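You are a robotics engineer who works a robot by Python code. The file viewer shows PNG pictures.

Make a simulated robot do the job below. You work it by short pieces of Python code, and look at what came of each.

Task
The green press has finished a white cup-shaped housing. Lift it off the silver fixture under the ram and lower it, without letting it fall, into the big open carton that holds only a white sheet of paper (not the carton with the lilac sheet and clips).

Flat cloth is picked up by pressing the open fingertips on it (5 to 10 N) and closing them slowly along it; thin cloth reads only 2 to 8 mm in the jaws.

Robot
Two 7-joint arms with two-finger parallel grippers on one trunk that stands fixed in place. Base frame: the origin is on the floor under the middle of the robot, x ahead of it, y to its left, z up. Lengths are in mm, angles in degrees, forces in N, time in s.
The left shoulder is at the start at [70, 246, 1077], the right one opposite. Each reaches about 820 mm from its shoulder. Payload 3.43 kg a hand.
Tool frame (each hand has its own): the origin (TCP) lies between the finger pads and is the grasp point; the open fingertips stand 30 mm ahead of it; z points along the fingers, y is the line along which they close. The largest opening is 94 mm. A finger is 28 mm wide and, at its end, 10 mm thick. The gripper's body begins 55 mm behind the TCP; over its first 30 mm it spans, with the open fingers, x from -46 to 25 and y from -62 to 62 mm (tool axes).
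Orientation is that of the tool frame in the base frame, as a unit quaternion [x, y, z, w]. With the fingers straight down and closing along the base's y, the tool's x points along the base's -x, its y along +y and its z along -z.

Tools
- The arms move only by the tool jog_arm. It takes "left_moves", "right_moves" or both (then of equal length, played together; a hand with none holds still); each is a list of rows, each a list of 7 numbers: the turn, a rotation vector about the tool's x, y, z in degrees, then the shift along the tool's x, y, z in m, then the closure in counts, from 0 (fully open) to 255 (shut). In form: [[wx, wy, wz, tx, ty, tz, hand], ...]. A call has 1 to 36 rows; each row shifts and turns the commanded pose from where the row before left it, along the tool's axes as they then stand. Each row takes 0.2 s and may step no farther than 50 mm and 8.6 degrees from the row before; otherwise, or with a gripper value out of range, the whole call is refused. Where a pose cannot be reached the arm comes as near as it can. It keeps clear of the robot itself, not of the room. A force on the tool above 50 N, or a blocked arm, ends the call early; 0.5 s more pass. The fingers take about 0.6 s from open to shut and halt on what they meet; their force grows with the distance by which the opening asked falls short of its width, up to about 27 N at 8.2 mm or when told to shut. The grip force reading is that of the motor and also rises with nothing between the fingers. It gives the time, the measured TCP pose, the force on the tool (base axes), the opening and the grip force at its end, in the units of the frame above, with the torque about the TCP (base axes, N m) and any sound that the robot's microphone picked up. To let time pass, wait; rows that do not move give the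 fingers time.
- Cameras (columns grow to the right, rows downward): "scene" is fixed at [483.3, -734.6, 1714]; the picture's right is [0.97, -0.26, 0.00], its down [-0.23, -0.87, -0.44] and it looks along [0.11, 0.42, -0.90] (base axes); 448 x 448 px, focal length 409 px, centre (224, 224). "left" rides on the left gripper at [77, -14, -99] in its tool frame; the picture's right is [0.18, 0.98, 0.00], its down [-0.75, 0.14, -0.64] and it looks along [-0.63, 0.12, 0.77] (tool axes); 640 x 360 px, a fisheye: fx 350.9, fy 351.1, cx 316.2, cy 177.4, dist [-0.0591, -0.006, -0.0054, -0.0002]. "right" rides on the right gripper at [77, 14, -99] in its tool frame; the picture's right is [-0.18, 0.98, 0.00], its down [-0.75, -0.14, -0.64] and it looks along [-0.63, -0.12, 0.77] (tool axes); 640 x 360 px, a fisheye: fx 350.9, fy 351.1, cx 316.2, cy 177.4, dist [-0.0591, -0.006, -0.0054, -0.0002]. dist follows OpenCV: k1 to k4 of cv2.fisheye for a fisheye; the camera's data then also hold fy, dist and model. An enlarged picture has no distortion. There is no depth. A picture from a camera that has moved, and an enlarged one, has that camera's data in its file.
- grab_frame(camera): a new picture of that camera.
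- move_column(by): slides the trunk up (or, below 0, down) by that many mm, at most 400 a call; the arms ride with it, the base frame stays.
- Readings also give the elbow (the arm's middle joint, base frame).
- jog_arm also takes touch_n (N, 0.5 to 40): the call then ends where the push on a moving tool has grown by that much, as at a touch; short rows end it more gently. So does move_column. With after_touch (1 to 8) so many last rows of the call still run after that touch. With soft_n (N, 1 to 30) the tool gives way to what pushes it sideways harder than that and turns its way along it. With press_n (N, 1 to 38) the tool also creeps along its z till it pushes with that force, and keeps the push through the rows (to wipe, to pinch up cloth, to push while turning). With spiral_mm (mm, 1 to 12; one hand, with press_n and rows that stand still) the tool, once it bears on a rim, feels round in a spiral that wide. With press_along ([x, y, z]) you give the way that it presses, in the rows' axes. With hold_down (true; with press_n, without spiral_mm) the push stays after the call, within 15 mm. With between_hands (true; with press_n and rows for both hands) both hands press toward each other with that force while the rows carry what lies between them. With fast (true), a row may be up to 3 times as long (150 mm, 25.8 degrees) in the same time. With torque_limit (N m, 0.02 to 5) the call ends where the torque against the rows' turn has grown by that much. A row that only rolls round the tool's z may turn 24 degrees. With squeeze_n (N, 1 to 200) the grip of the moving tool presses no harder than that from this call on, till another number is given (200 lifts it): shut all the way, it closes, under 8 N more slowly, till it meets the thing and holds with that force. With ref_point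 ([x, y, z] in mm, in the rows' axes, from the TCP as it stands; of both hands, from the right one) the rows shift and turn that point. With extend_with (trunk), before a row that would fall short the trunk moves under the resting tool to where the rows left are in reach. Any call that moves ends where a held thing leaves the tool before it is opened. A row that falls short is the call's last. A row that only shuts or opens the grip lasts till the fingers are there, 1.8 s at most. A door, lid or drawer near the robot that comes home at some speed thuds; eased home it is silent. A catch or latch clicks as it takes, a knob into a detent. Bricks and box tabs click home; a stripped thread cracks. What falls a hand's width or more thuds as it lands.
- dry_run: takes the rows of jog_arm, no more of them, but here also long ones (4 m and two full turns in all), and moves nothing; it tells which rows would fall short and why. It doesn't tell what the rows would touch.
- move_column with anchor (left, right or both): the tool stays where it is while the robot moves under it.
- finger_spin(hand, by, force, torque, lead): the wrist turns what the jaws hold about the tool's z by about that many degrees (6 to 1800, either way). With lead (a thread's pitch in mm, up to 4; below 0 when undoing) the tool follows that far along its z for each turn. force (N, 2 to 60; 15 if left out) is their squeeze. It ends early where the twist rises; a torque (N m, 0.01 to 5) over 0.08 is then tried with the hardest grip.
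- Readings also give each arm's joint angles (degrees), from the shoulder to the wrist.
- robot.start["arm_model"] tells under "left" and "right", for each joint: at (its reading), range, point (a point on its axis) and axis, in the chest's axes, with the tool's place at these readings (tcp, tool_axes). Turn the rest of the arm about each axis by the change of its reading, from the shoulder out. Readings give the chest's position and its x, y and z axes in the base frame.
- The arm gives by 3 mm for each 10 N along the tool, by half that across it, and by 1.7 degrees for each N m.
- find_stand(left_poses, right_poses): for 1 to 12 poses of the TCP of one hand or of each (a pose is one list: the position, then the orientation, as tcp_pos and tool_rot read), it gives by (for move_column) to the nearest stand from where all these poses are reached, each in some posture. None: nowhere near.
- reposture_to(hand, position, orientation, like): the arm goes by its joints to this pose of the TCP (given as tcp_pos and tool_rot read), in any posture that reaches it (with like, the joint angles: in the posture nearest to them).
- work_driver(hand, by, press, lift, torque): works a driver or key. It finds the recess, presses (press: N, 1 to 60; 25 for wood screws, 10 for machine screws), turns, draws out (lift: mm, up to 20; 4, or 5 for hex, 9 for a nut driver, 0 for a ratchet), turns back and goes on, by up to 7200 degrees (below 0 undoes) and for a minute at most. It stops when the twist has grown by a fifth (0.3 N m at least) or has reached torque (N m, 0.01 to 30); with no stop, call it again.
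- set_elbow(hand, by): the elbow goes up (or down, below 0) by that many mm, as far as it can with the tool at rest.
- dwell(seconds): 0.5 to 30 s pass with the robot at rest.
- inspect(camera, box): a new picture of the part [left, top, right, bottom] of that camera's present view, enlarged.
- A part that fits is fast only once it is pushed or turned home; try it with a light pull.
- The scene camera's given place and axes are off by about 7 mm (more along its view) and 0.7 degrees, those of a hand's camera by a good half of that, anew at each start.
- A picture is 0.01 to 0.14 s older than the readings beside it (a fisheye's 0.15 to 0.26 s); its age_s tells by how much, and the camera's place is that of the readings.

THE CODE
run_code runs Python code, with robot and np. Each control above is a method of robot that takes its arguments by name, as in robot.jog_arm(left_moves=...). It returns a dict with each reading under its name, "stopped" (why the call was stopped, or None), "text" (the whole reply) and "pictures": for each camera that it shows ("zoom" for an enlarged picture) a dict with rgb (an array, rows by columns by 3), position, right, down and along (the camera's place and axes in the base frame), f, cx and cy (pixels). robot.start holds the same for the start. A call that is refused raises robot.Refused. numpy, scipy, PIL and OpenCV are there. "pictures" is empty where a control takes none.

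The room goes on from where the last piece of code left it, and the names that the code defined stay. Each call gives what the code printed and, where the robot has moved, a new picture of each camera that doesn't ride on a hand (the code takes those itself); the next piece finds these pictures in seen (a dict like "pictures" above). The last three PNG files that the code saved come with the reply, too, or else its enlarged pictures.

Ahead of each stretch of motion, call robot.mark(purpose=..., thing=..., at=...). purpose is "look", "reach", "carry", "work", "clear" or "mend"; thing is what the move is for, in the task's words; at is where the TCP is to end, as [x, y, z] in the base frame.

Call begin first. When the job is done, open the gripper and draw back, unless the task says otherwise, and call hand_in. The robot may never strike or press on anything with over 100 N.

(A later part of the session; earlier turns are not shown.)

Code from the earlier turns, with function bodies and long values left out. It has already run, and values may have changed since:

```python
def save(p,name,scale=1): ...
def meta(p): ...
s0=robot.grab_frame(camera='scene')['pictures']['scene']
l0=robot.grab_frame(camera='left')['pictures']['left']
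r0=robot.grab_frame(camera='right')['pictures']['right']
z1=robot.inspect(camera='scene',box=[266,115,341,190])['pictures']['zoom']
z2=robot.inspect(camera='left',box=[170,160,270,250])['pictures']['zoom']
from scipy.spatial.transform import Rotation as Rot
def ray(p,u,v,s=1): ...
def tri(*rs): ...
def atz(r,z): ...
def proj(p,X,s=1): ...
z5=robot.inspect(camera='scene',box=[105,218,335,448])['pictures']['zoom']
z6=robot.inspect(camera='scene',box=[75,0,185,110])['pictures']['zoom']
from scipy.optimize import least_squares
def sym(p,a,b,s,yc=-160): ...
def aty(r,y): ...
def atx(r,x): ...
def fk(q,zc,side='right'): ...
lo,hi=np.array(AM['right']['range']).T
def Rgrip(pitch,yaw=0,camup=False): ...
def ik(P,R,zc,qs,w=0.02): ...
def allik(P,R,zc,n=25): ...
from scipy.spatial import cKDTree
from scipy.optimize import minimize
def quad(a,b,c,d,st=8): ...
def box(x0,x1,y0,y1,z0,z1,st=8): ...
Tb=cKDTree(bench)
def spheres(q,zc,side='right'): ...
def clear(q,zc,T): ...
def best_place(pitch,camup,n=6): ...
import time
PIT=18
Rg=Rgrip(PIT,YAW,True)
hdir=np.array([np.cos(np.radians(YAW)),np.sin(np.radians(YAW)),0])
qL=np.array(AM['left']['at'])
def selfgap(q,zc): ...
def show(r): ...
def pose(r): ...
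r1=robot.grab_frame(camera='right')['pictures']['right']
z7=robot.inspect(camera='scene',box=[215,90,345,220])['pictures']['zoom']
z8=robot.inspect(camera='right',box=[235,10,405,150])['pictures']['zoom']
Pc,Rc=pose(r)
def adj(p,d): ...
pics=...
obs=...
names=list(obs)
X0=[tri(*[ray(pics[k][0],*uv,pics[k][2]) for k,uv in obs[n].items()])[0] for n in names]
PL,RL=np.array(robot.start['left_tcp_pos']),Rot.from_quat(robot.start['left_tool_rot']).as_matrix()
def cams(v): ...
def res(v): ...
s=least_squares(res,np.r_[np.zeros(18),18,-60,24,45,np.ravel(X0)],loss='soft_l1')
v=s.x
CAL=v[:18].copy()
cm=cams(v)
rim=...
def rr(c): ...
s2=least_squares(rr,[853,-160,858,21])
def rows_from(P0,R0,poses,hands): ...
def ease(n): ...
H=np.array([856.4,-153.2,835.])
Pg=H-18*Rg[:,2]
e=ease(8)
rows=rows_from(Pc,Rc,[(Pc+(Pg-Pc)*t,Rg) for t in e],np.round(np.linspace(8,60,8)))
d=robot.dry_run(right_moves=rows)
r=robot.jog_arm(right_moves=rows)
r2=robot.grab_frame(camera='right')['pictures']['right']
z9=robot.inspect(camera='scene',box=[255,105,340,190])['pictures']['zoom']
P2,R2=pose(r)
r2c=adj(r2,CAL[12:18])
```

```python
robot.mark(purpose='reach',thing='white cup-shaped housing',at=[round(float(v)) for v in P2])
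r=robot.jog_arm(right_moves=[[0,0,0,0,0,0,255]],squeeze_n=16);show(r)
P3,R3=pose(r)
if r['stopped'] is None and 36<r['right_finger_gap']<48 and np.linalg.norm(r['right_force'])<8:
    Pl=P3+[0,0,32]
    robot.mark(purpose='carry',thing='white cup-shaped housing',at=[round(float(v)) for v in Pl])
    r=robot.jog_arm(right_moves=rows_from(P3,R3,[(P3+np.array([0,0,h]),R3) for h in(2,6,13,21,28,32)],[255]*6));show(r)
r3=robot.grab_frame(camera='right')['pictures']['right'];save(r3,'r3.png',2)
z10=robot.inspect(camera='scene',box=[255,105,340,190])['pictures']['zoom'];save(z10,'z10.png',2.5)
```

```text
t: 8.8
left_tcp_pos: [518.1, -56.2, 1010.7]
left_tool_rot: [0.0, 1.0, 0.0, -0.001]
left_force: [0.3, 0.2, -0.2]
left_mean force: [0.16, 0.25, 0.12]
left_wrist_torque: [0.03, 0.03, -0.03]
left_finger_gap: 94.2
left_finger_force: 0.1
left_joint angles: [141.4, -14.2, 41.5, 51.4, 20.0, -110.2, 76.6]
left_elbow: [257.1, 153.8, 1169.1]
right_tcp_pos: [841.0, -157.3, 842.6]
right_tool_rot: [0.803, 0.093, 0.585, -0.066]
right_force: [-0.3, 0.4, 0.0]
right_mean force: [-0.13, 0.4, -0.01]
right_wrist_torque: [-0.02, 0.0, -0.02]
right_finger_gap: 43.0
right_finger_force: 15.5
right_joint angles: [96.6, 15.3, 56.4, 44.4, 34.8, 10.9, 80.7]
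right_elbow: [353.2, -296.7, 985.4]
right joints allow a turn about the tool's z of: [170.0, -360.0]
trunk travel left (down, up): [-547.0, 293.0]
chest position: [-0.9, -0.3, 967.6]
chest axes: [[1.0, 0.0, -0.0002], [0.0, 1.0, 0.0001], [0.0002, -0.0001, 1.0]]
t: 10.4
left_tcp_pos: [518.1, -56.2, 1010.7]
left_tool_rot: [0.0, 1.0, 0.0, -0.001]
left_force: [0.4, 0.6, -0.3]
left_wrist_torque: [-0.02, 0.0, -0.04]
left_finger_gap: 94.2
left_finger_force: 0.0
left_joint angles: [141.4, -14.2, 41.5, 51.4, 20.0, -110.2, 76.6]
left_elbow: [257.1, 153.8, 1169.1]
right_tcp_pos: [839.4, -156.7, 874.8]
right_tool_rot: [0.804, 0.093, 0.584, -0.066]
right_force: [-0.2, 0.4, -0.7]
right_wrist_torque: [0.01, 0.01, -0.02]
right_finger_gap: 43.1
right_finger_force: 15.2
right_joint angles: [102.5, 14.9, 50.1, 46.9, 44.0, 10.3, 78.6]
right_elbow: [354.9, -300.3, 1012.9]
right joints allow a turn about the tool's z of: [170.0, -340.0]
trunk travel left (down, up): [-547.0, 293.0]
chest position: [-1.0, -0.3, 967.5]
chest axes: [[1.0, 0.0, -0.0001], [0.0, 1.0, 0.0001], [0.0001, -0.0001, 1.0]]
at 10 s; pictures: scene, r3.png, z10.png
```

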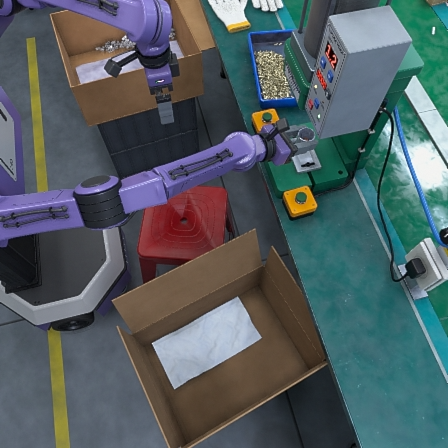

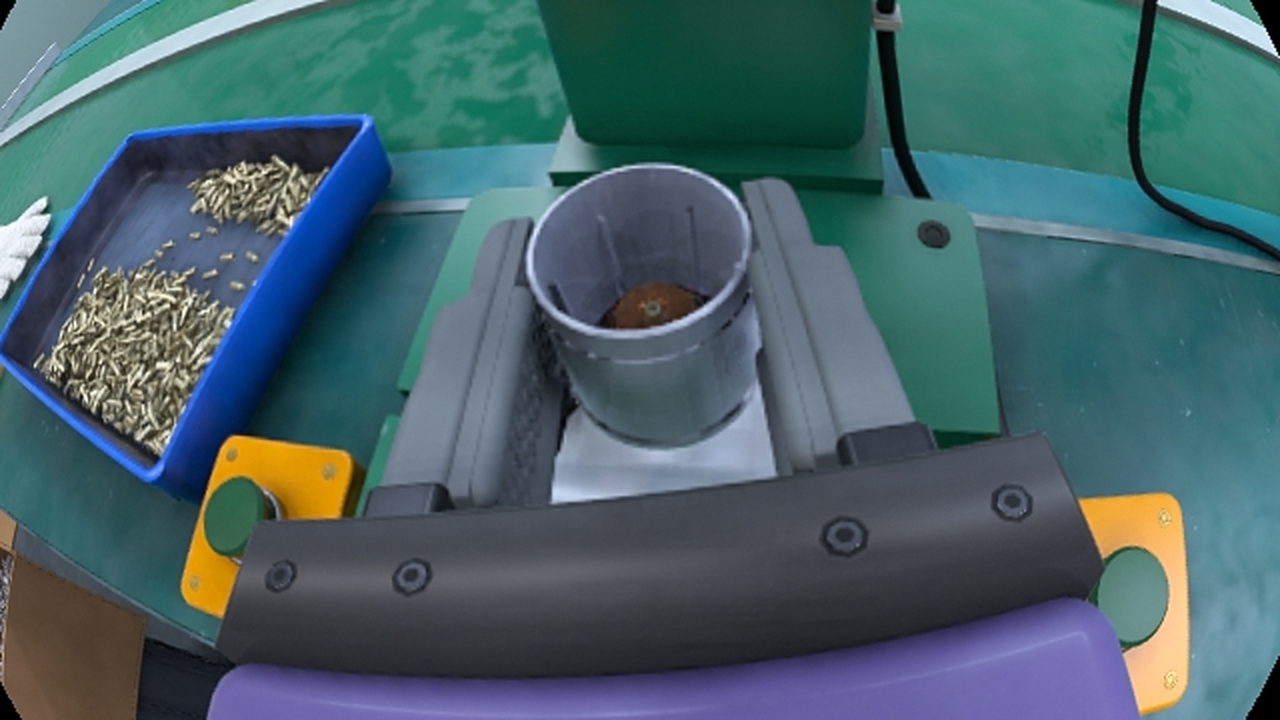

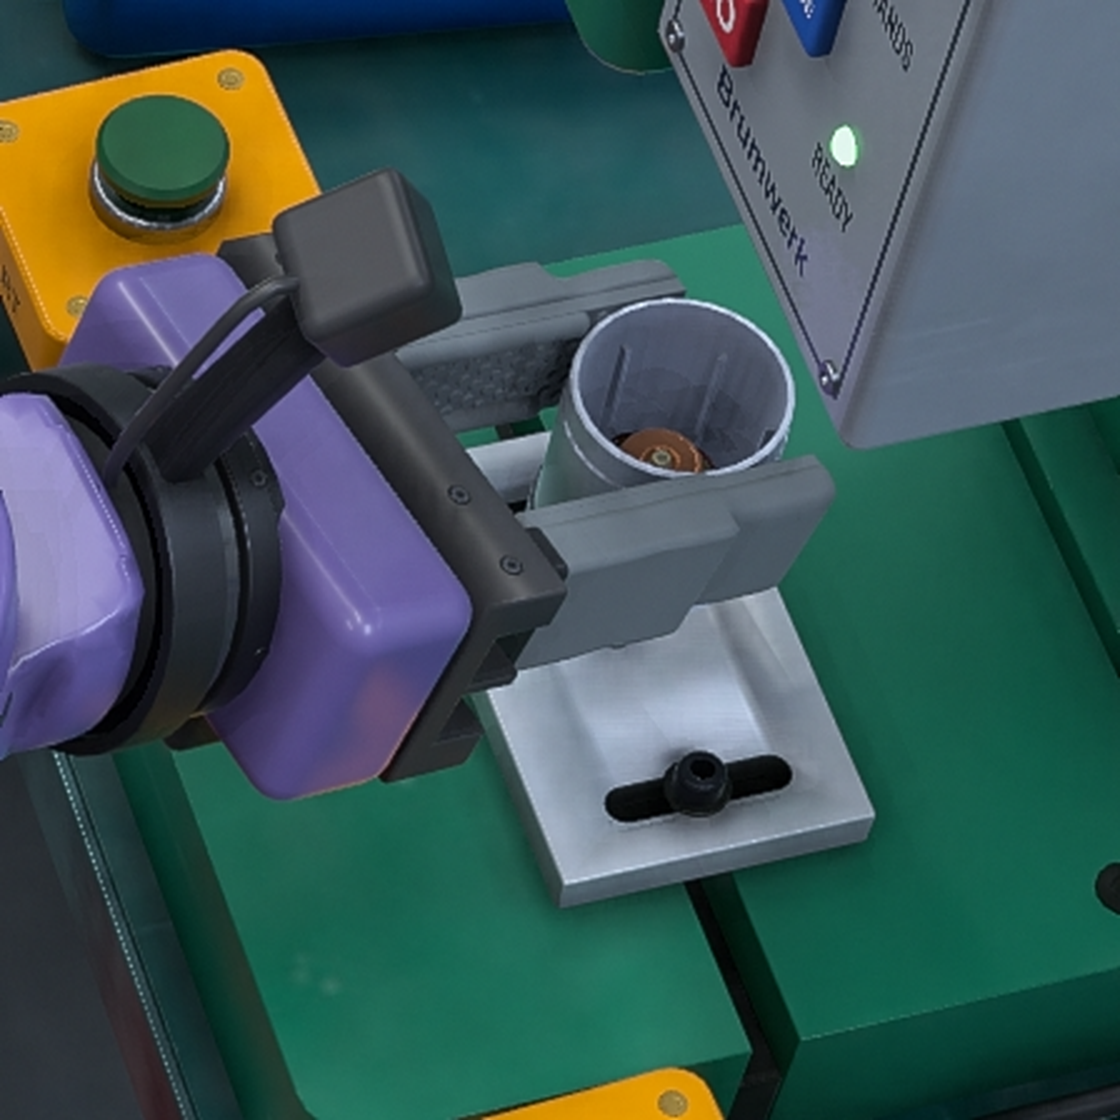

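```python
np.set_printoptions(precision=1,suppress=True)
P4,R4=pose(r);q4=np.array(r['right_joint angles']);ZC=r['chest position'][2]
r3c=adj(r3,CAL[12:18]);z10c=adj(z10,CAL[:6])
print('hub',tri(ray(r3c,653,308,2),ray(z10c,661,457,2.5)),'rim',tri(ray(r3c,639,250,2),ray(z10c,682,388,2.5)))
z11=robot.inspect(camera='right',box=[255,70,385,230])['pictures']['zoom'];save(z11,'z11.png',1.3)
c5=cm['z5'];cr0=cm['r0']
print('floor C',tri(ray(c5,997,740,2.5),ray(cr0,543,283,2)),'floor D',tri(ray(c5,402,1097,2.5),ray(cr0,392,37,2)))
pts={}
for n,uv,z in [('fB',(750,333),285),('fA',(190,625),285),('fC',(995,738),285),('fD',(400,1095),285),('B',(775,230),491),('A',(130,568),491),('C',(1062,697),491),('D',(362,1115),491),('yB',(732,53),647),('yA',(35,402),647),('xA',(60,526),653),('xD',(312,1119),653),('xB',(814,136),653),('mC',(1080,705),653),('mD',(390,1119),653)]:
    pts[n]=atz(ray(c5,*uv,2.5),z);print(n,pts[n])
A,B,C,D=[pts[k][:2] for k in 'ABCD']
W=[quad((*p,285),(*q,285),(*q,491),(*p,491)) for p,q in((A,B),(B,C),(C,D),(D,A))]
W+=[quad(pts['A'],pts['B'],pts['yB'],pts['yA']),quad(pts['B'],pts['C'],(803,-645,653),pts['xB']),quad(pts['C'],pts['D'],pts['mD']-[20,5,0],pts['mC']+[30,7,0]),quad(pts['D'],pts['A'],pts['xA'],pts['xD'])]
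Tc=cKDTree(np.vstack(W))
Rp=Rgrip(PIT+90,13,True)
def cons(v):
    P,R,_,_=fk(v[:7],v[7]*5);return np.r_[P[2]-324,200*Rot.from_matrix(R@Rp.T).as_rotvec()]/10
def ine(v): return (clear(v[:7],v[7]*5,Tc)[2]-v[8])/10
s=minimize(lambda v:-v[8]/10,np.r_[92.9,33.8,-1.5,59.7,147.4,54.5,-47.2,787/5,0],constraints=[{'type':'eq','fun':cons},{'type':'ineq','fun':ine}],bounds=[*zip(lo+8,hi-8),(84,250),(-100,200)],method='SLSQP',options={'maxiter':60,'eps':0.2})
v=s.x;P,R,pp,_=fk(v[:7],v[7]*5);print(clear(v[:7],v[7]*5,Tc),v[:7],v[7]*5,P,pp[3],pp[5])
qplace=v[:7].copy();zplace=v[7]*5;Pplace=P
```

```text
hub (array([ 854.6, -155.5,  866.3]), [1.7, 1.7]) rim (array([ 854.1, -155.8,  886.9]), [0.7, 0.7])
floor C (array([ 803.7, -656.2,  270.1]), [1.0, 1.0]) floor D (array([ 369.7, -758.3,  285. ]), [8.3, 8.3])
fB [ 721.6 -338.7  285. ]
fA [ 282.6 -441.5  285. ]
fC [ 800.2 -654.6  285. ]
fD [ 361.8 -761.3  285. ]
B [ 723.3 -333.4  491. ]
A [ 282.3 -441.5  491. ]
C [ 800.6 -654.7  491. ]
D [ 357.4 -761.7  491. ]
yB [ 701.  -271.7  647. ]
yA [ 271.9 -377.3  647. ]
xA [ 276.6 -449.3  653. ]
xD [ 351.1 -753.9  653. ]
xB [ 730.5 -337.2  653. ]
mC [ 766.2 -671.4  653. ]
mD [ 386.5 -763.2  653. ]
(np.float64(41.20451422436553), 'fore', array([226.9, 191.3, 158. , 128. , 103.2,  86.4,  80.2,  82.1,  84.1,
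        65. ,  50.2,  41.7,  41.2,  44.6,  47.9,  51.2,  54.5,  57.8,
        61.2,  69.1,  64.1,  73.2,  80. , 106.1,  90. ,  47.8,  87.9,
        74.9,  91.6,  49.7])) [ 93.1  32.   -5.8  63.9 154.2  49.2 -48. ] 798.8371797109576 [ 405.3 -532.4  324.1] [ 315.1 -402.   782.8] [ 462.5 -519.1  504.8]
at 10 s; pictures: z11.png
```

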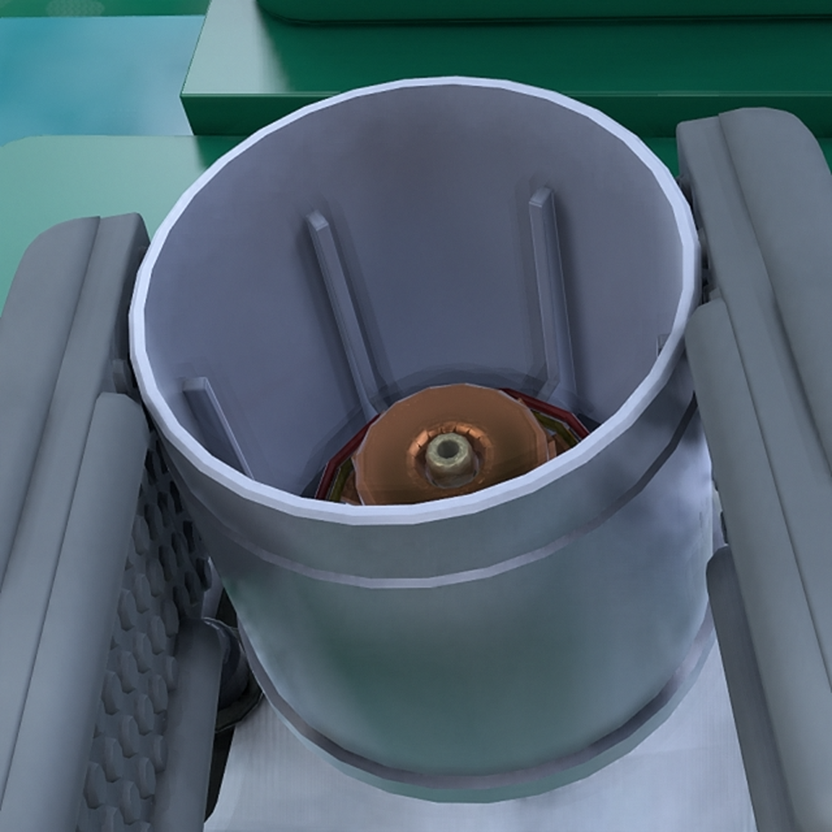

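```python
from scipy.interpolate import CubicSpline,PchipInterpolator
def jac(q,zc):
    P,R,p,a=fk(q,zc);return np.vstack([np.cross(a,P-p).T/1000,a.T]),P,R
def sim(q,zc,poses):
    out=[];q=q.copy()
    for Pn,Rn in poses:
        for k in range(25):
            J,P,R=jac(q,zc);e=np.r_[(Pn-P)/1000,Rot.from_matrix(Rn@R.T).as_rotvec()]*.3
            q=np.clip(q+np.degrees(J.T@np.linalg.solve(J@J.T+1e-5*np.eye(6),e)),lo,hi)
        out.append(q.copy())
    return out
print('check on approach',sim(np.array([107.1,41.0,61.7,87.0,15.3,30.9,81.5]),ZC,[(Pc+(Pg-Pc)*t,Rg) for t in ease(8)])[-1])
Pab=np.array([Pplace[0],Pplace[1],Pplace[2]+ZC-zplace]);print(Pab)
key=np.array([[0,*P4,18],[1.5,*(P4+[-5,-1,7]),18],[4,*(P4+[-55,-13,12]),18],[7,705,-195,885,21],[11,610,-290,850,45],[15,510,-420,785,75],[19,435,-510,705,100],[23,410,-530,600,108],[27,*Pab,108]])
sp=PchipInterpolator(key[:,0],key[:,1:]);poses=[(sp(t)[:3],Rgrip(sp(t)[3],13,True)) for t in range(1,28)]
Q=sim(q4,ZC,poses)
for (P,R),q in zip(poses,Q): print(P,q,fk(q,ZC)[2][3],round(clear(q,ZC,Tc)[0]),round(clear(q,ZC,Tb)[0]),round(selfgap(q,ZC)),round(Tc.query(P+18*R[:,2])[0]))
print('joint path')
qr=Q[6]
for zz in (0,150,230):
  qe,e=ik(Pab+[0,0,zz],Rp,ZC,qplace);print(zz,qe,e)
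  for t in np.linspace(0,1,9):
    q=qr*(1-t)+qe*t;P,R,pp,_=fk(q,ZC);print('  ',P,np.round(R[:,2]*100),round(clear(q,ZC,Tc)[0]),round(Tc.query(P+18*R[:,2])[0]),round(clear(q,ZC,Tb)[0]),round(selfgap(q,ZC)))
```

```text
check on approach [96.2 15.9 57.4 44.9 33.2 11.4 81.2]
[ 405.3 -532.4  492.7]
[ 836.9 -157.2  880. ] [103.6  15.7  50.1  48.5  43.8  11.1  78.6] [ 351.3 -302.4 1016.2] 230 35 85 298
[ 829.3 -158.8  883.2] [104.3  18.4  52.5  52.8  39.2  13.6  79.4] [ 347.7 -315.1 1019.9] 231 35 87 296
[ 808.9 -163.6  885.7] [105.5  24.5  56.4  62.4  30.1  18.9  81.3] [ 338.1 -343.5 1025. ] 230 43 92 287
[ 784.4 -169.7  886.8] [106.9  30.4  58.3  72.1  23.4  23.7  82.7] [ 325.5 -370.9 1029.2] 229 61 95 276
[ 759.3 -176.3  886.6] [108.9  35.5  58.4  80.6  19.8  27.6  83.1] [ 311.8 -393.6 1033.9] 229 70 90 265
[ 731.7 -184.4  885.9] [111.8  40.4  57.   88.9  18.7  30.8  82.2] [ 295.7 -414.6 1040.5] 230 80 86 255
[ 705. -195.  885.] [115.2  44.9  54.9  96.   19.6  33.   80.3] [ 278.  -433.3 1046.9] 230 95 87 246
[ 680.6 -211.5  881.1] [120.5  48.7  50.4 101.5  26.   33.1  75.4] [ 258.9 -448.4 1057.1] 229 112 95 235
[ 657.1 -234.9  872.6] [128.2  51.1  43.  105.   39.9  31.6  65.4] [ 238.6 -458.5 1073. ] 225 127 111 221
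[ 633.8 -262.   861.7] [136.2  52.4  34.9 106.9  58.2  31.   50.3] [ 219.1 -465.  1087.9] 219 143 131 205
[ 610. -290.  850.] [141.6  55.   29.6 108.   73.2  34.7  33.4] [ 200.7 -474.7 1091.3] 214 160 153 190
[ 584.7 -320.8  836.8] [145.7  58.9  25.8 108.5  81.7  41.8  18.7] [ 182.4 -487.2 1085.4] 202 182 179 177
[ 558.5 -355.4  820.8] [149.6  62.4  21.4 107.8  86.3  50.5   6.3] [ 166.4 -497.6 1077.6] 186 198 209 165
[ 533.1 -389.9  803.1] [152.8  64.6  16.6 106.   88.5  58.8  -3.8] [ 155.5 -503.9 1071.9] 172 209 239 158
[ 510. -420.  785.] [154.4  65.2  12.3 103.7  89.5  65.4 -11.4] [ 150.9 -506.2 1069.7] 160 211 265 156
[ 488.  -447.5  766.7] [154.3  64.7   8.7 100.9  90.4  70.9 -17.8] [ 151.8 -505.8 1070.2] 151 200 290 157
[ 466.5 -474.2  747.4] [152.1  63.4   6.1  97.6  91.2  75.4 -23.6] [ 157.8 -503.4 1071.1] 145 191 315 163
[ 448.  -496.3  726.9] [148.2  62.    4.7  94.2  91.9  78.2 -28. ] [ 167.7 -500.5 1069.4] 139 186 337 163
[ 435. -510.  705.] [143.2  61.1   4.9  91.5  92.4  78.9 -30.2] [ 178.6 -498.3 1063.8] 132 183 343 141
[ 426.2 -517.5  680.8] [137.3  60.4   6.4  89.2  93.1  78.  -30.8] [ 190.3 -496.2 1054.9] 123 184 342 125
[ 418.8 -523.6  654.4] [130.4  59.5   8.5  86.4  94.3  76.6 -31.1] [ 203.6 -493.3 1043.2] 115 187 341 115
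[ 413.3 -527.8  627.1] [123.3  58.5  11.1  83.3  95.8  74.4 -31.2] [ 216.5 -489.8 1029.1] 106 191 339 107
[ 410. -530.  600.] [116.4  57.5  13.9  80.4  97.5  71.5 -30.9] [ 227.2 -486.5 1013.6] 95 196 338 102
[ 408.1 -531.   573.4] [109.7  56.5  16.8  77.3  99.5  68.2 -30.6] [ 236.4 -482.9  997.2] 86 204 337 99
[ 406.7 -531.7  546.7] [102.9  55.1  19.7  73.6 101.9  65.2 -30.6] [ 245.5 -477.8  979.2] 78 215 336 96
[ 405.6 -532.2  519.8] [ 95.8  53.3  22.7  69.2 104.6  62.6 -31.3] [ 254.1 -471.2  959.1] 68 228 335 94
[ 405.3 -532.4  492.7] [ 88.7  50.9  25.9  63.9 107.7  60.6 -32.5] [ 261.6 -462.8  936.6] 58 234 335 93
joint path
0 [ 93.1  32.   -5.8  63.9 154.2  49.2 -48. ] 1.2313054861474152e-05
   [ 705. -195.  885.] [ 91.  21. -36.] 230 246 95 87
   [ 692.9 -248.5  781.1] [ 80.   7. -60.] 143 126 71 146
   [ 659.4 -302.8  691.2] [ 62.  -5. -78.] 55 38 79 205
   [ 611.7 -354.4  619.4] [ 40. -14. -91.] -17 42 73 247
   [ 557.9 -401.1  566.7] [ 18. -19. -97.] -7 51 99 277
   [ 505.3 -441.6  531.3] [ -2. -19. -98.] 5 61 145 293
   [ 460.  -476.1  509.5] [-17. -17. -97.] 20 78 189 293
   [ 425.9 -505.9  497.8] [-26. -12. -96.] 38 98 220 294
   [ 405.3 -532.4  492.7] [-30.  -7. -95.] 58 93 234 294
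150 [123.6  27.7 -20.6  85.5 151.5  55.1 -51.2] 0.0065746992435966505
   [ 705. -195.  885.] [ 91.  21. -36.] 230 246 95 87
   [ 687.5 -237.9  800. ] [ 81.   8. -58.] 162 147 79 128
   [ 654.2 -287.7  728.9] [ 65.  -5. -76.] 92 69 89 171
   [ 609.5 -339.8  675.2] [ 44. -16. -88.] 29 50 93 210
   [ 558.8 -390.1  640.1] [ 22. -23. -95.] 9 70 101 238
   [ 508.  -435.   622.5] [  1. -25. -97.] 32 92 126 261
   [ 462.8 -473.   619.3] [-16. -22. -96.] 58 114 154 272
   [ 427.7 -504.6  627. ] [-27. -16. -95.] 85 126 179 267
   [ 405.3 -532.4  642.7] [-30.  -7. -95.] 100 99 197 262
230 [135.8  23.1 -26.3  90.5 150.6  63.  -56.3] 0.007518088249008622
   [ 705. -195.  885.] [ 91.  21. -36.] 230 246 95 87
   [ 687.1 -235.9  808.5] [ 81.   7. -58.] 171 156 81 120
   [ 654.8 -286.8  746.1] [ 66.  -8. -75.] 105 86 91 156
   [ 611.2 -342.4  701.9] [ 45. -21. -87.] 51 66 99 191
   [ 561.  -396.5  677.1] [ 22. -30. -93.] 36 92 104 219
   [ 510.  -443.9  670.4] [  0. -33. -95.] 58 120 124 243
   [ 463.9 -481.8  678.2] [-18. -29. -94.] 87 145 151 262
   [ 427.8 -510.2  696.6] [-29. -19. -94.] 119 129 177 258
   [ 405.3 -532.4  722.7] [-30.  -7. -95.] 137 113 201 255
at 10 s; pictures: none, as the robot has not moved
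```

```python
def sim2(q,zc,poses,P,R):
    out=[];q=q.copy()
    for Pn,Rn in poses:
        rv=Rot.from_matrix(Rn@R.T).as_rotvec()
        for k in (1/3,2/3,1):
            J,Pq,Rq=jac(q,zc);Pt=P+(Pn-P)*k;Rt=Rot.from_rotvec(rv*k).as_matrix()@R
            e=np.r_[(Pt-Pq)/1000,Rot.from_matrix(Rt@Rq.T).as_rotvec()]
            q=np.clip(q+np.degrees(J.T@np.linalg.solve(J@J.T+1e-6*np.eye(6),e)),lo,hi)
        P,R=Pn,Rn;out.append(q.copy())
    return out
def mkpath(x):
    xf,yf,zf,yawf,p1,p2,p3,x1,y1,x2,y2,yw1,yw2=x
    key=np.array([[0,*P4,18,13],[1.5,*(P4+[-5,-1,7]),18,13],[4,*(P4+[-55,-13,12]),18,13],[7,705,-200,880,p1,13],[11,x1,y1,835,p2,yw1],[15,x2,y2,770,p3,yw2],[19,xf+(x2-xf)*.25,yf+(y2-yf)*.2,690,min(108,p3+28),(yawf*3+yw2)/4],[23,xf+3,yf+1,590,108,yawf],[27,xf,yf,zf,108,yawf]])
    sp=PchipInterpolator(key[:,0],key[:,1:]);return [(sp(t)[:3],Rgrip(sp(t)[3],sp(t)[4],True)) for t in range(1,28)]
def evalp(x,verbose=False):
    poses=mkpath(x);Q=sim2(q4,ZC,poses,P4,R4);q=Q[-1]
    dz=x[2]-316
    cf=clear(q,ZC-dz,Tc)[0]
    cp=min(clear(qq,ZC,Tc)[0] for qq in Q[10::2]);
    err=np.linalg.norm(fk(q,ZC)[0]-poses[-1][0])
    if verbose: print(np.round(x),'->',q,fk(q,ZC)[2][3],'final',round(cf),clear(q,ZC-dz,Tc)[1],'path',round(cp),'err',round(err,1),'minq6',min(qq[5] for qq in Q[5:]).round())
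    return cf,cp,err
base=np.array([405,-532,493,13,21,45,75,610,-290,510,-420,13,13.])
t=time.time()
evalp(base,1);print(time.time()-t)
for i,d in [(3,-35),(3,25),(4,15),(5,20),(5,-15),(6,20),(6,-15),(7,40),(8,-50),(9,40),(10,-40),(11,-25),(11,20),(12,-25),(12,20),(0,40),(1,-25),(2,-40)]:
    x=base.copy();x[i]+=d;evalp(x,1)
```

```text
[ 405. -532.  493.   13.   21.   45.   75.  610. -290.  510. -420.   13.
   13.] -> [ 89.2  50.4  24.5  64.1 109.   60.  -32.6] [ 263.4 -461.4  938.2] final -5 fore path 58 err 0.2 minq6 30.0
0.12583112716674805
[ 405. -532.  493.  -22.   21.   45.   75.  610. -290.  510. -420.   13.
   13.] -> [ 85.2  52.2  27.8  57.1 122.   65.  -14.8] [ 255.5 -466.2  925.7] final -18 fore path 62 err 0.2 minq6 30.0
[ 405. -532.  493.   38.   21.   45.   75.  610. -290.  510. -420.   13.
   13.] -> [ 92.9  50.6  21.6  71.3  98.2  53.9 -42.4] [ 263.3 -462.8  950. ] final -3 fore path 57 err 0.2 minq6 30.0
[ 405. -532.  493.   13.   36.   45.   75.  610. -290.  510. -420.   13.
   13.] -> [ 90.1  49.1  21.8  64.1 112.1  58.8 -33.2] [ 267.6 -457.8  940.5] final -2 fore path 58 err 0.2 minq6 24.0
[ 405. -532.  493.   13.   21.   65.   75.  610. -290.  510. -420.   13.
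   13.] -> [ 89.1  50.7  25.   64.1 108.4  60.2 -32.5] [ 262.5 -462.1  937.7] final -6 fore path 58 err 0.2 minq6 30.0
[ 405. -532.  493.   13.   21.   30.   75.  610. -290.  510. -420.   13.
   13.] -> [ 89.1  50.7  25.   64.1 108.4  60.2 -32.5] [ 262.5 -462.1  937.7] final -6 fore path 58 err 0.2 minq6 31.0
[ 405. -532.  493.   13.   21.   45.   95.  610. -290.  510. -420.   13.
   13.] -> [ 89.3  50.3  24.3  64.1 109.2  59.9 -32.6] [ 263.7 -461.2  938.4] final -5 fore path 58 err 0.2 minq6 30.0
[ 405. -532.  493.   13.   21.   45.   60.  610. -290.  510. -420.   13.
   13.] -> [ 89.7  49.8  23.1  64.1 110.6  59.4 -32.9] [ 265.6 -459.6  939.4] final -3 fore path 58 err 0.2 minq6 30.0
[ 405. -532.  493.   13.   21.   45.   75.  650. -290.  510. -420.   13.
   13.] -> [ 89.6  50.   23.6  64.1 110.   59.6 -32.8] [ 264.8 -460.2  939. ] final -4 fore path 58 err 0.2 minq6 24.0
[ 405. -532.  493.   13.   21.   45.   75.  610. -340.  510. -420.   13.
   13.] -> [ 90.   49.3  22.2  64.1 111.6  59.  -33.1] [ 267.  -458.4  940.2] final -2 fore path 58 err 0.2 minq6 24.0
[ 405. -532.  493.   13.   21.   45.   75.  610. -290.  550. -420.   13.
   13.] -> [ 89.2  50.5  24.6  64.1 108.8  60.1 -32.6] [ 263.1 -461.6  938.1] final -6 fore path 58 err 0.2 minq6 30.0
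[ 405. -532.  493.   13.   21.   45.   75.  610. -290.  510. -460.   13.
   13.] -> [ 89.1  50.6  24.8  64.1 108.6  60.1 -32.5] [ 262.9 -461.9  937.9] final -6 fore path 58 err 0.2 minq6 30.0
[ 405. -532.  493.   13.   21.   45.   75.  610. -290.  510. -420.  -12.
   13.] -> [ 85.6  54.4  34.1  64.1  99.1  64.1 -31.3] [ 249.4 -471.9  929.2] final -18 fore path 58 err 0.2 minq6 31.0
[ 405. -532.  493.   13.   21.   45.   75.  610. -290.  510. -420.   33.
   13.] -> [ 86.2  13.3 -32.6  64.1  50.  -53.2 134.4] [ 345.8 -328.1  924.4] final -12 fore path 58 err 0.1 minq6 -61.0
[ 405. -532.  493.   13.   21.   45.   75.  610. -290.  510. -420.   13.
  -12.] -> [ 89.1  50.7  25.   64.1 108.4  60.2 -32.5] [ 262.5 -462.1  937.7] final -6 fore path 58 err 0.2 minq6 30.0
[ 405. -532.  493.   13.   21.   45.   75.  610. -290.  510. -420.   13.
   33.] -> [ 89.1  50.7  25.1  64.1 108.3  60.2 -32.5] [ 262.5 -462.1  937.7] final -6 fore path 58 err 0.2 minq6 30.0
[ 445. -532.  493.   13.   21.   45.   75.  610. -290.  510. -420.   13.
   13.] -> [ 82.9  43.9  27.8  50.8 114.5  65.9 -40.1] [ 283.3 -436.8  914.9] final 6 fore path 66 err 0.2 minq6 30.0
[ 405. -557.  493.   13.   21.   45.   75.  610. -290.  510. -420.   13.
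   13.] -> [ 86.7  50.8  25.3  58.7 111.5  61.5 -38.4] [ 261.  -462.3  929.9] final -12 fore path 72 err 0.2 minq6 30.0
[ 405. -532.  453.   13.   21.   45.   75.  610. -290.  510. -420.   13.
   13.] -> [ 78.3  46.4  29.4  54.3 113.8  58.4 -35.8] [ 270.4 -445.8  899.7] final 1 fore path 49 err 0.6 minq6 30.0
at 10 s; pictures: none, as the robot has not moved
```

```python
def ik_top(P,R,zc,qs):
    def f(q):
        p,r_,pp,_=fk(q,zc);s_,e_,w_=pp[1],pp[3],pp[5];n=np.cross(w_-s_,[0,0,1]);n/=np.linalg.norm(n)
        return np.r_[p-P,200*Rot.from_matrix(r_@R.T).as_rotvec(),(e_-s_)@n]
    s=least_squares(f,qs,bounds=(lo,hi));return s.x,np.linalg.norm(s.fun)
out=[]
for x in (400,415,430,445):
  for y in (-515,-530,-545):
    for zc in (750,775,800):
        q,e=ik_top(np.array([x,y,312.]),Rp,zc,qplace)
        if e<1: out.append((round(clear(q,zc,Tc)[0]),clear(q,zc,Tc)[1],x,y,zc,q,fk(q,zc)[2][3]))
out.sort(key=lambda o:-o[0])
for o in out[:8]: print(o)
```

```text
(34, 'fore', 415, -530, 750, array([100.9,  33.4,  -6. ,  68.8, 147.5,  51.7, -45.4]), array([ 311. , -408.2,  766.5]))
(34, 'fore', 415, -530, 775, array([ 95. ,  33.8,  -2.8,  64. , 147.5,  51.6, -45.3]), array([ 311.3, -408.4,  766.8]))
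(32, 'fore', 415, -515, 750, array([101.9,  31.9,  -6.4,  71.5, 148. ,  50.2, -43.2]), array([ 314.8, -401.7,  771.9]))
(32, 'fore', 415, -515, 775, array([ 96.3,  32.3,  -3.4,  66.8, 148. ,  50. , -43. ]), array([ 315.5, -402.1,  772.5]))
(32, 'fore', 415, -530, 800, array([ 88.8,  33.9,   0.7,  58.4, 147.5,  52.1, -45.7]), array([ 309.6, -407.3,  765.4]))
(32, 'fore', 430, -530, 750, array([ 98.7,  32.7,  -4.7,  64.4, 147.8,  54.8, -46.8]), array([ 314. , -404.4,  757.5]))
(32, 'fore', 430, -530, 775, array([ 92.7,  32.9,  -1.5,  59.3, 147.8,  54.9, -46.9]), array([ 313.6, -404.1,  757.1]))
(31, 'fore', 400, -530, 775, array([ 97.1,  34.7,  -4.1,  68.2, 147.1,  48.6, -43.9]), array([ 308.4, -412.7,  775.2]))
at 10 s; pictures: none, as the robot has not moved
```

```python
x=np.array([415,-528,500,13,26,50,78,610,-300,515,-425,13,13.]);evalp(x,1)
poses=mkpath(x);rows=rows_from(P4,R4,poses,[255]*len(poses))
a=np.array(rows);print(np.linalg.norm(a[:,:3],axis=1).max(),np.linalg.norm(a[:,3:6],axis=1).max()*1000)
Q=sim2(q4,ZC,poses,P4,R4)
print([round(clear(q,ZC,Tb)[0]) for q in Q],[round(Tb.query(P+18*R[:,2])[0]) for P,R in poses],[round(selfgap(q,ZC)) for q in Q])
d=robot.dry_run(right_moves=rows);print(d['text'])
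if 'every row is in reach' in d['text']:
    robot.mark(purpose='carry',thing='white cup-shaped housing',at=[415,-528,500])
    r=robot.jog_arm(right_moves=rows);show(r)
    r4=robot.grab_frame(camera='right')['pictures']['right'];save(r4,'r4.png',2)
    z12=robot.inspect(camera='scene',box=[60,180,328,448])['pictures']['zoom'];save(z12,'z12.png',2.5)
```

```text
[ 415. -528.  500.   13.   26.   50.   78.  610. -300.  515. -425.   13.
   13.] -> [ 90.3  49.1  23.7  63.5 110.1  61.1 -33.1] [ 268.7 -457.   941.5] final -2 fore path 59 err 0.2 minq6 28.0
8.895833333333332 44.495397874334465
[35, 35, 43, 61, 69, 78, 93, 108, 123, 137, 155, 174, 188, 192, 191, 178, 167, 163, 166, 172, 178, 184, 191, 198, 208, 218, 224] [64, 68, 70, 75, 80, 77, 81, 90, 101, 118, 141, 159, 181, 205, 229, 254, 278, 300, 316, 329, 342, 355, 366, 377, 389, 401, 413] [85, 87, 92, 94, 90, 84, 85, 94, 113, 135, 159, 186, 215, 244, 269, 291, 313, 334, 333, 334, 334, 334, 333, 333, 332, 332, 332]
every row is in reach
Traceback (most recent call last):
  File "code20", line 10, in <module>
    r=robot.jog_arm(right_moves=rows);show(r)
Refused: row 17 steps farther than a row can; nothing moved
at 10 s; pictures: scene
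```

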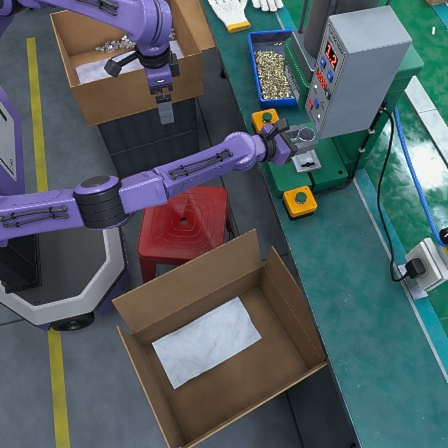

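```python
xf,yf,zf,yawf,p1,p2,p3,x1,y1,x2,y2,yw1,yw2=x
key=np.array([[0,*P4,18,13],[1.5,*(P4+[-5,-1,7]),18,13],[4,*(P4+[-55,-13,12]),18,13],[7,705,-200,880,p1,13],[11,x1,y1,835,p2,yw1],[15,x2,y2,770,p3,yw2],[19,xf+(x2-xf)*.25,yf+(y2-yf)*.2,690,103,13],[23,xf+3,yf+1,590,108,yawf],[27,xf,yf,zf,108,yawf]])
sp=PchipInterpolator(key[:,0],key[:,1:])
ts=list(np.linspace(0,25.2,28)[1:])+[26,26.6,27]
poses=[(sp(t)[:3],Rgrip(sp(t)[3],sp(t)[4],True)) for t in ts]
rows=rows_from(P4,R4,poses,[255]*len(poses))
a=np.array(rows);print(len(rows),np.linalg.norm(a[:,:3],axis=1).max(),np.linalg.norm(a[:,3:6],axis=1).max()*1000)
d=robot.dry_run(right_moves=rows);print(d['text'])
if 'every row is in reach' in d['text']:
    robot.mark(purpose='carry',thing='white cup-shaped housing',at=[415,-528,500])
    r=robot.jog_arm(right_moves=rows);show(r)
    r4=robot.grab_frame(camera='right')['pictures']['right'];save(r4,'r4.png',2)
    z12=robot.inspect(camera='scene',box=[60,180,328,448])['pictures']['zoom'];save(z12,'z12.png',2.5)
```

```text
30 7.081191765665024 41.6465536289797
every row is in reach
t: 16.9
left_tcp_pos: [518.1, -56.4, 1010.8]
left_tool_rot: [0.0, 1.0, 0.0, -0.001]
left_force: [0.7, -0.5, 0.7]
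left_wrist_torque: [0.03, 0.01, 0.01]
left_finger_gap: 94.2
left_finger_force: 0.0
left_joint angles: [141.4, -14.3, 41.6, 50.8, 20.4, -110.9, 76.9]
left_elbow: [260.9, 154.2, 1168.2]
right_tcp_pos: [416.1, -527.6, 497.7]
right_tool_rot: [0.982, 0.112, -0.152, 0.016]
right_force: [-0.2, 0.4, -0.5]
right_wrist_torque: [-0.01, 0.02, 0.01]
right_finger_gap: 42.7
right_finger_force: 14.2
right_joint angles: [90.7, 49.1, 23.4, 63.8, 110.5, 60.9, -33.2]
right_elbow: [269.4, -459.0, 940.2]
right joints allow a turn about the tool's z of: [220.0, -140.0]
trunk travel left (down, up): [-547.0, 293.0]
chest position: [-0.6, -1.0, 966.3]
chest axes: [[1.0, 0.0, -0.0002], [0.0, 1.0, 0.0003], [0.0002, -0.0003, 1.0]]
at 17 s; pictures: scene, r4.png, z12.png
```

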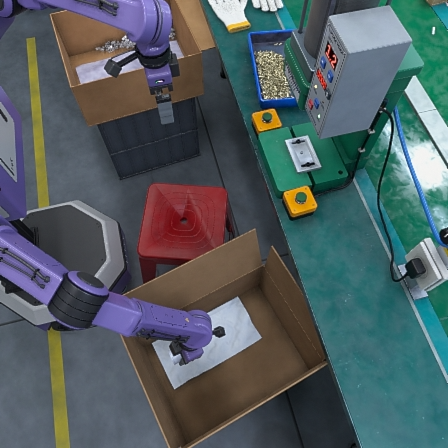

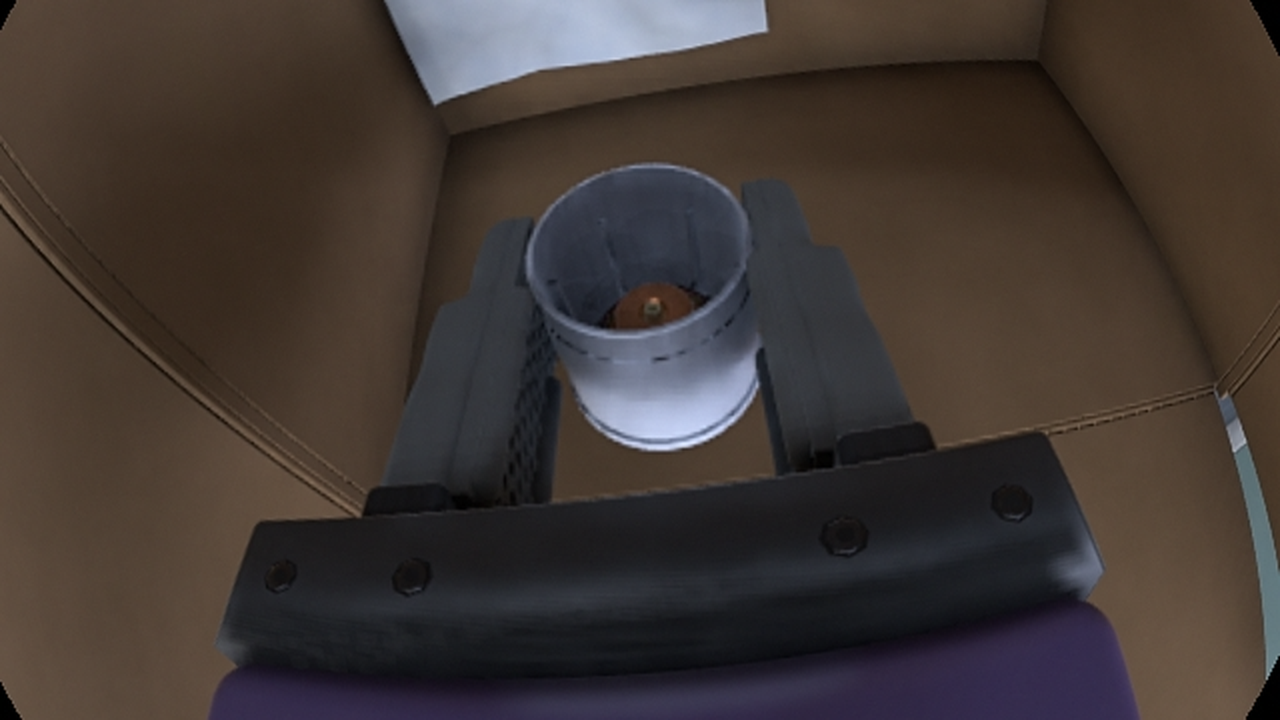

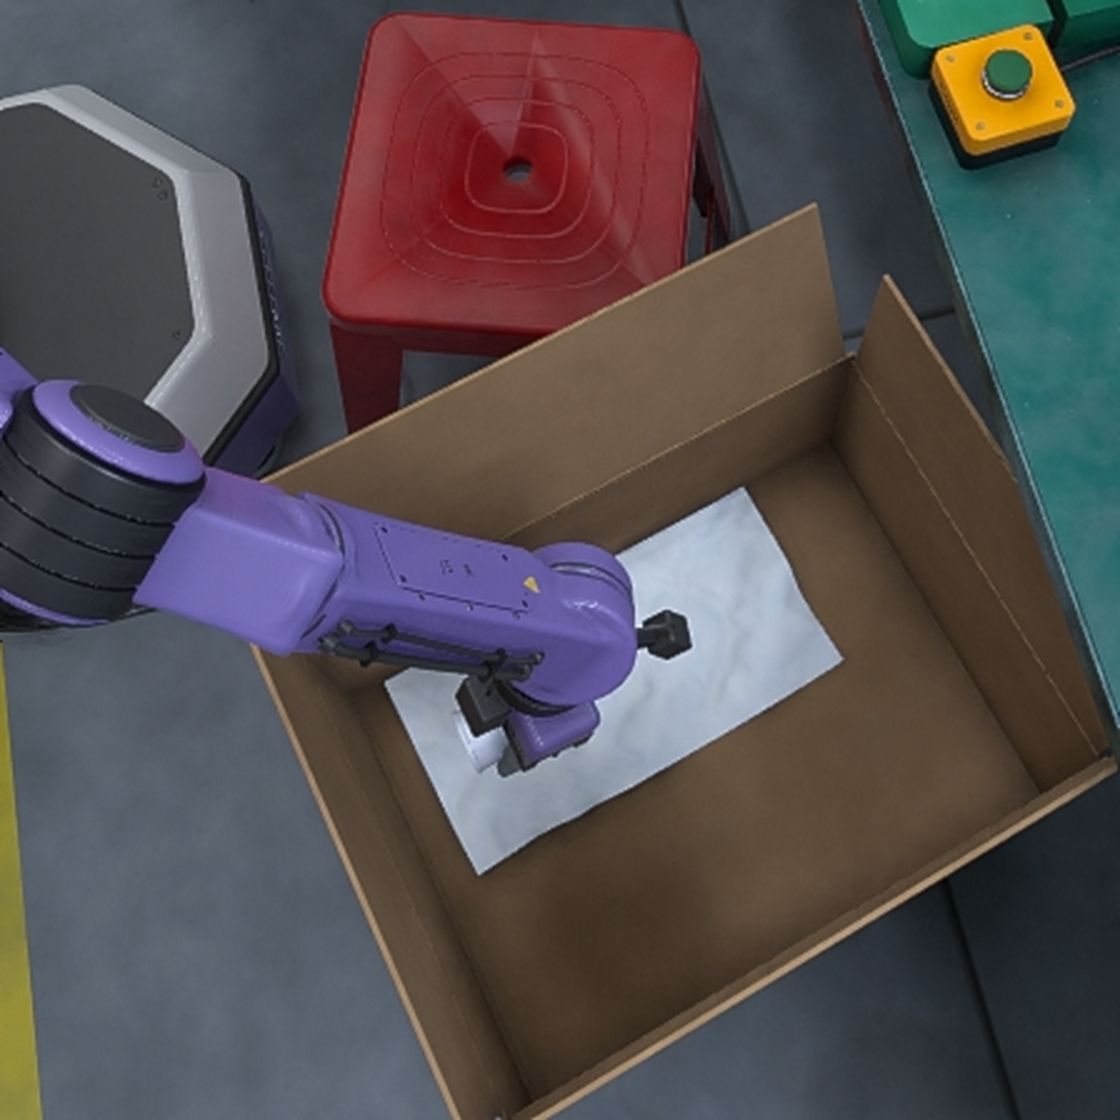

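```python
r4c=adj(r4,CAL[12:18])
for n,a,b in [('paperA',(435,104),(228,610)),('paperD',(768,31),(338,834)),('floorA',(450,135),(190,625)),('floorD',(1039,60),(400,1095)),('foldD',(1220,390),(362,1115))]:
    print(n,*tri(ray(r4c,*a,2),ray(c5,*b,2.5)))
P5,R5=pose(r);q5=np.array(r['right_joint angles'])
qt,e=ik_top(P5,R5,966.3,qplace);print(qt,fk(qt,966.3)[2][3],fk(q5,966.3)[2][3],clear(qt,780,Tc)[:2])
robot.mark(purpose='carry',thing='white cup-shaped housing',at=[416,-528,498])
r=robot.set_elbow(hand='right',by=20);show(r)
q6=np.array(r['right_joint angles']);print([(z,round(clear(q6,z,Tc)[0]),clear(q6,z,Tc)[1]) for z in(966,900,850,800,780,765)])
```

```text
paperA [ 308.5 -437.4  272.3] [1.9, 1.9]
paperD [ 356.4 -602.3  279.5] [3.0, 3.0]
floorA [ 279.7 -440.1  264.2] [2.8, 2.8]
floorD [ 365.3 -763.5  279.7] [4.5, 4.5]
foldD [ 361.1 -764.   489.1] [4.4, 4.4]
[ 93.9  33.7  -2.2  63.2 148.2  51.1 -45.4] [ 311.6 -407.7  953.5] [ 268.6 -457.2  941.7] (np.float64(34.2190872111854), 'fore')
t: 17.9
left_tcp_pos: [518.3, -56.3, 1010.6]
left_tool_rot: [0.0, 1.0, 0.0, -0.001]
left_force: [-0.3, 0.3, -0.5]
left_wrist_torque: [-0.02, 0.03, 0.04]
left_finger_gap: 94.2
left_finger_force: 0.1
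left_joint angles: [141.5, -14.3, 41.5, 51.3, 20.1, -110.3, 76.6]
left_elbow: [257.2, 153.2, 1167.1]
right_tcp_pos: [416.1, -527.7, 497.5]
right_tool_rot: [0.982, 0.111, -0.152, 0.016]
right_force: [0.3, 0.6, -0.7]
right_wrist_torque: [0.02, -0.03, 0.03]
right_finger_gap: 42.7
right_finger_force: 14.6
right_joint angles: [92.3, 44.5, 15.1, 63.3, 121.5, 57.0, -35.6]
right_elbow: [282.9, -444.7, 943.9]
trunk travel left (down, up): [-547.0, 293.0]
chest position: [2.2, -1.3, 966.9]
chest axes: [[1.0, 0.0, -0.0003], [0.0, 1.0, 0.0004], [0.0003, -0.0004, 1.0]]
[(966, 57, 'fing'), (900, 46, 'body'), (850, 45, 'body'), (800, 20, 'fore'), (780, 9, 'fore'), (765, 2, 'fore')]
at 18 s; pictures: scene
```

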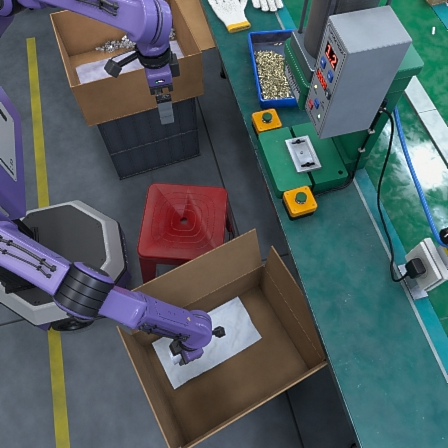

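```python
r=robot.set_elbow(hand='right',by=47);show(r)
q6=np.array(r['right_joint angles']);print([(z,round(clear(q6,z,Tc)[0]),clear(q6,z,Tc)[1]) for z in(966,900,850,800,780,765)])
z13=robot.inspect(camera='scene',box=[20,180,288,448])['pictures']['zoom'];save(z13,'z13.png',2.5)
```

```text
t: 18.6
left_tcp_pos: [518.3, -56.2, 1010.8]
left_tool_rot: [0.0, 1.0, 0.0, -0.001]
left_force: [0.1, -0.3, -0.8]
left_wrist_torque: [-0.02, -0.01, 0.01]
left_finger_gap: 94.2
left_finger_force: 0.0
left_joint angles: [141.5, -14.3, 41.5, 51.3, 20.1, -110.3, 76.6]
left_elbow: [257.2, 153.2, 1167.1]
right_tcp_pos: [415.6, -527.4, 496.9]
right_tool_rot: [0.982, 0.111, -0.154, 0.015]
right_force: [0.5, 0.9, 0.0]
right_wrist_torque: [0.01, 0.0, 0.01]
right_finger_gap: 42.7
right_finger_force: 14.5
right_joint angles: [93.0, 41.6, 10.2, 63.1, 128.5, 55.2, -37.8]
right_elbow: [289.0, -433.3, 951.5]
right hand out of reach, approached as far as the arm can: row 1
trunk travel left (down, up): [-547.0, 293.0]
chest position: [2.2, -1.1, 966.8]
chest axes: [[1.0, 0.0, -0.0003], [0.0, 1.0, 0.0002], [0.0003, -0.0002, 1.0]]
[(966, 57, 'fing'), (900, 46, 'body'), (850, 46, 'body'), (800, 27, 'fore'), (780, 16, 'fore'), (765, 9, 'fore')]
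at 19 s; pictures: scene, z13.png
```

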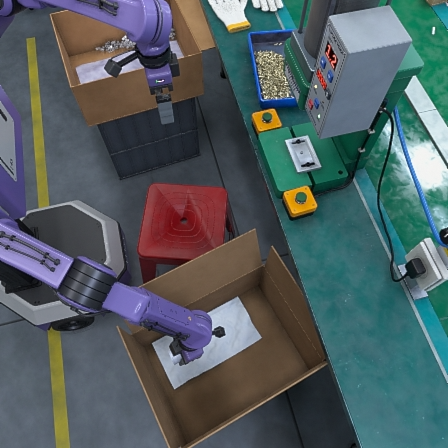

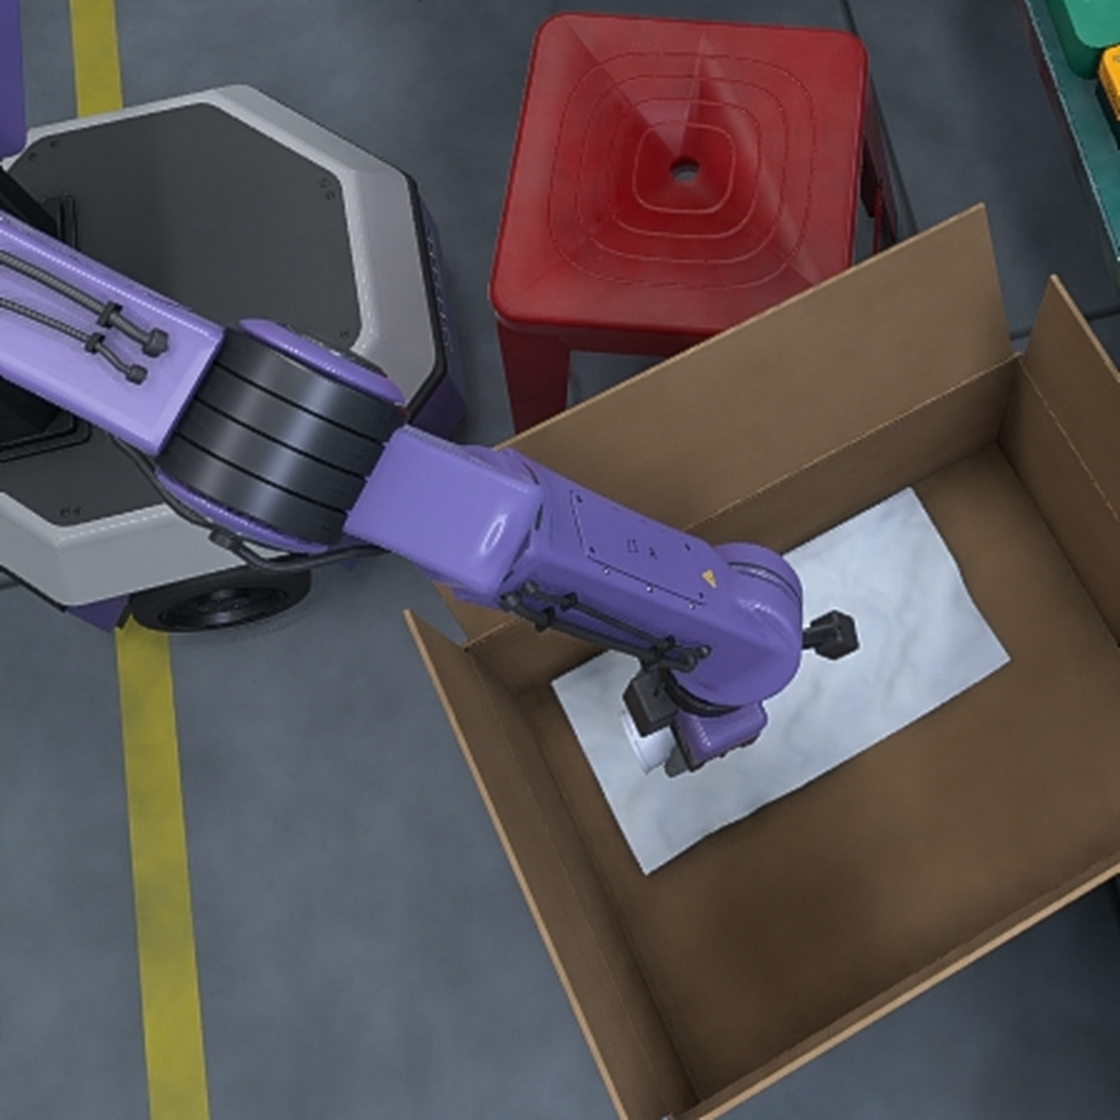

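```python
P6,R6=pose(r);ZC6=966.8
Pm,Rm,_,_=fk(q6,ZC6);print(Pm,P6)
for col in (130,150):
  for da,db in ((0,0),(20,0),(35,0),(20,15),(35,15),(0,15)):
    zc=ZC6-col;Ps=Pm-[0,0,col];Pe=np.array([*(Pm[:2]+da*hdir[:2]+db*np.array([-hdir[1],hdir[0]])),312.])
    Q=sim2(q6,zc,[(Ps+(Pe-Ps)*t,Rm) for t in(.25,.5,.75,1)],Ps,Rm)
    d=clear(Q[-1],zc,Tc)
    print(col,da,db,round(clear(q6,zc,Tc)[0]),[round(clear(q,zc,Tc)[0]) for q in Q],d[1],d[2].argmin(),fk(Q[-1],zc)[2][3])
# left arm against the room when the trunk sinks
S,N=spheres(qL,780,'left');print(S[:,2].min()-20,S[:,0].max(),S[:,1].max(),selfgap(q6,780))
print('left carton rim',tri(ray(cm['s0'],503,133,2.5),ray(cm['l0'],1046,281,2)))
```

```text
[ 415.2 -527.1  497.3] [ 415.6 -527.4  496.9]
130 0 0 45 [39, 32, 26, 17] fore 11 [ 291.3 -418.1  758.9]
130 20 0 45 [41, 36, 28, 20] fore 10 [ 294.6 -406.1  744.3]
130 35 0 45 [42, 37, 31, 11] fore 10 [ 295.6 -395.4  729.9]
130 20 15 45 [42, 38, 33, 25] fore 11 [ 298.7 -406.4  755.4]
130 35 15 45 [42, 38, 33, 16] fore 11 [ 300.6 -397.   743.6]
130 0 15 45 [40, 35, 30, 23] fore 11 [ 294.9 -417.4  768. ]
150 0 0 35 [31, 28, 23, 18] fore 11 [ 292.7 -425.2  762.3]
150 20 0 35 [33, 30, 27, 22] fore 10 [ 297.5 -414.5  749.7]
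150 35 0 35 [35, 32, 29, 22] fore 10 [ 300.4 -405.4  738.2]
150 20 15 35 [34, 33, 30, 29] fore 11 [ 300.7 -413.7  759.2]
150 35 15 35 [36, 34, 33, 23] fore 11 [ 303.8 -405.3  749.1]
150 0 15 35 [32, 30, 27, 23] fore 11 [ 295.7 -423.6  770.4]
760.0 546.7632 246.5 317.3961582734061
left carton rim (array([711.7, 452.5, 652.1]), [0.4, 0.4])
at 19 s; pictures: none, as the robot has not moved
```

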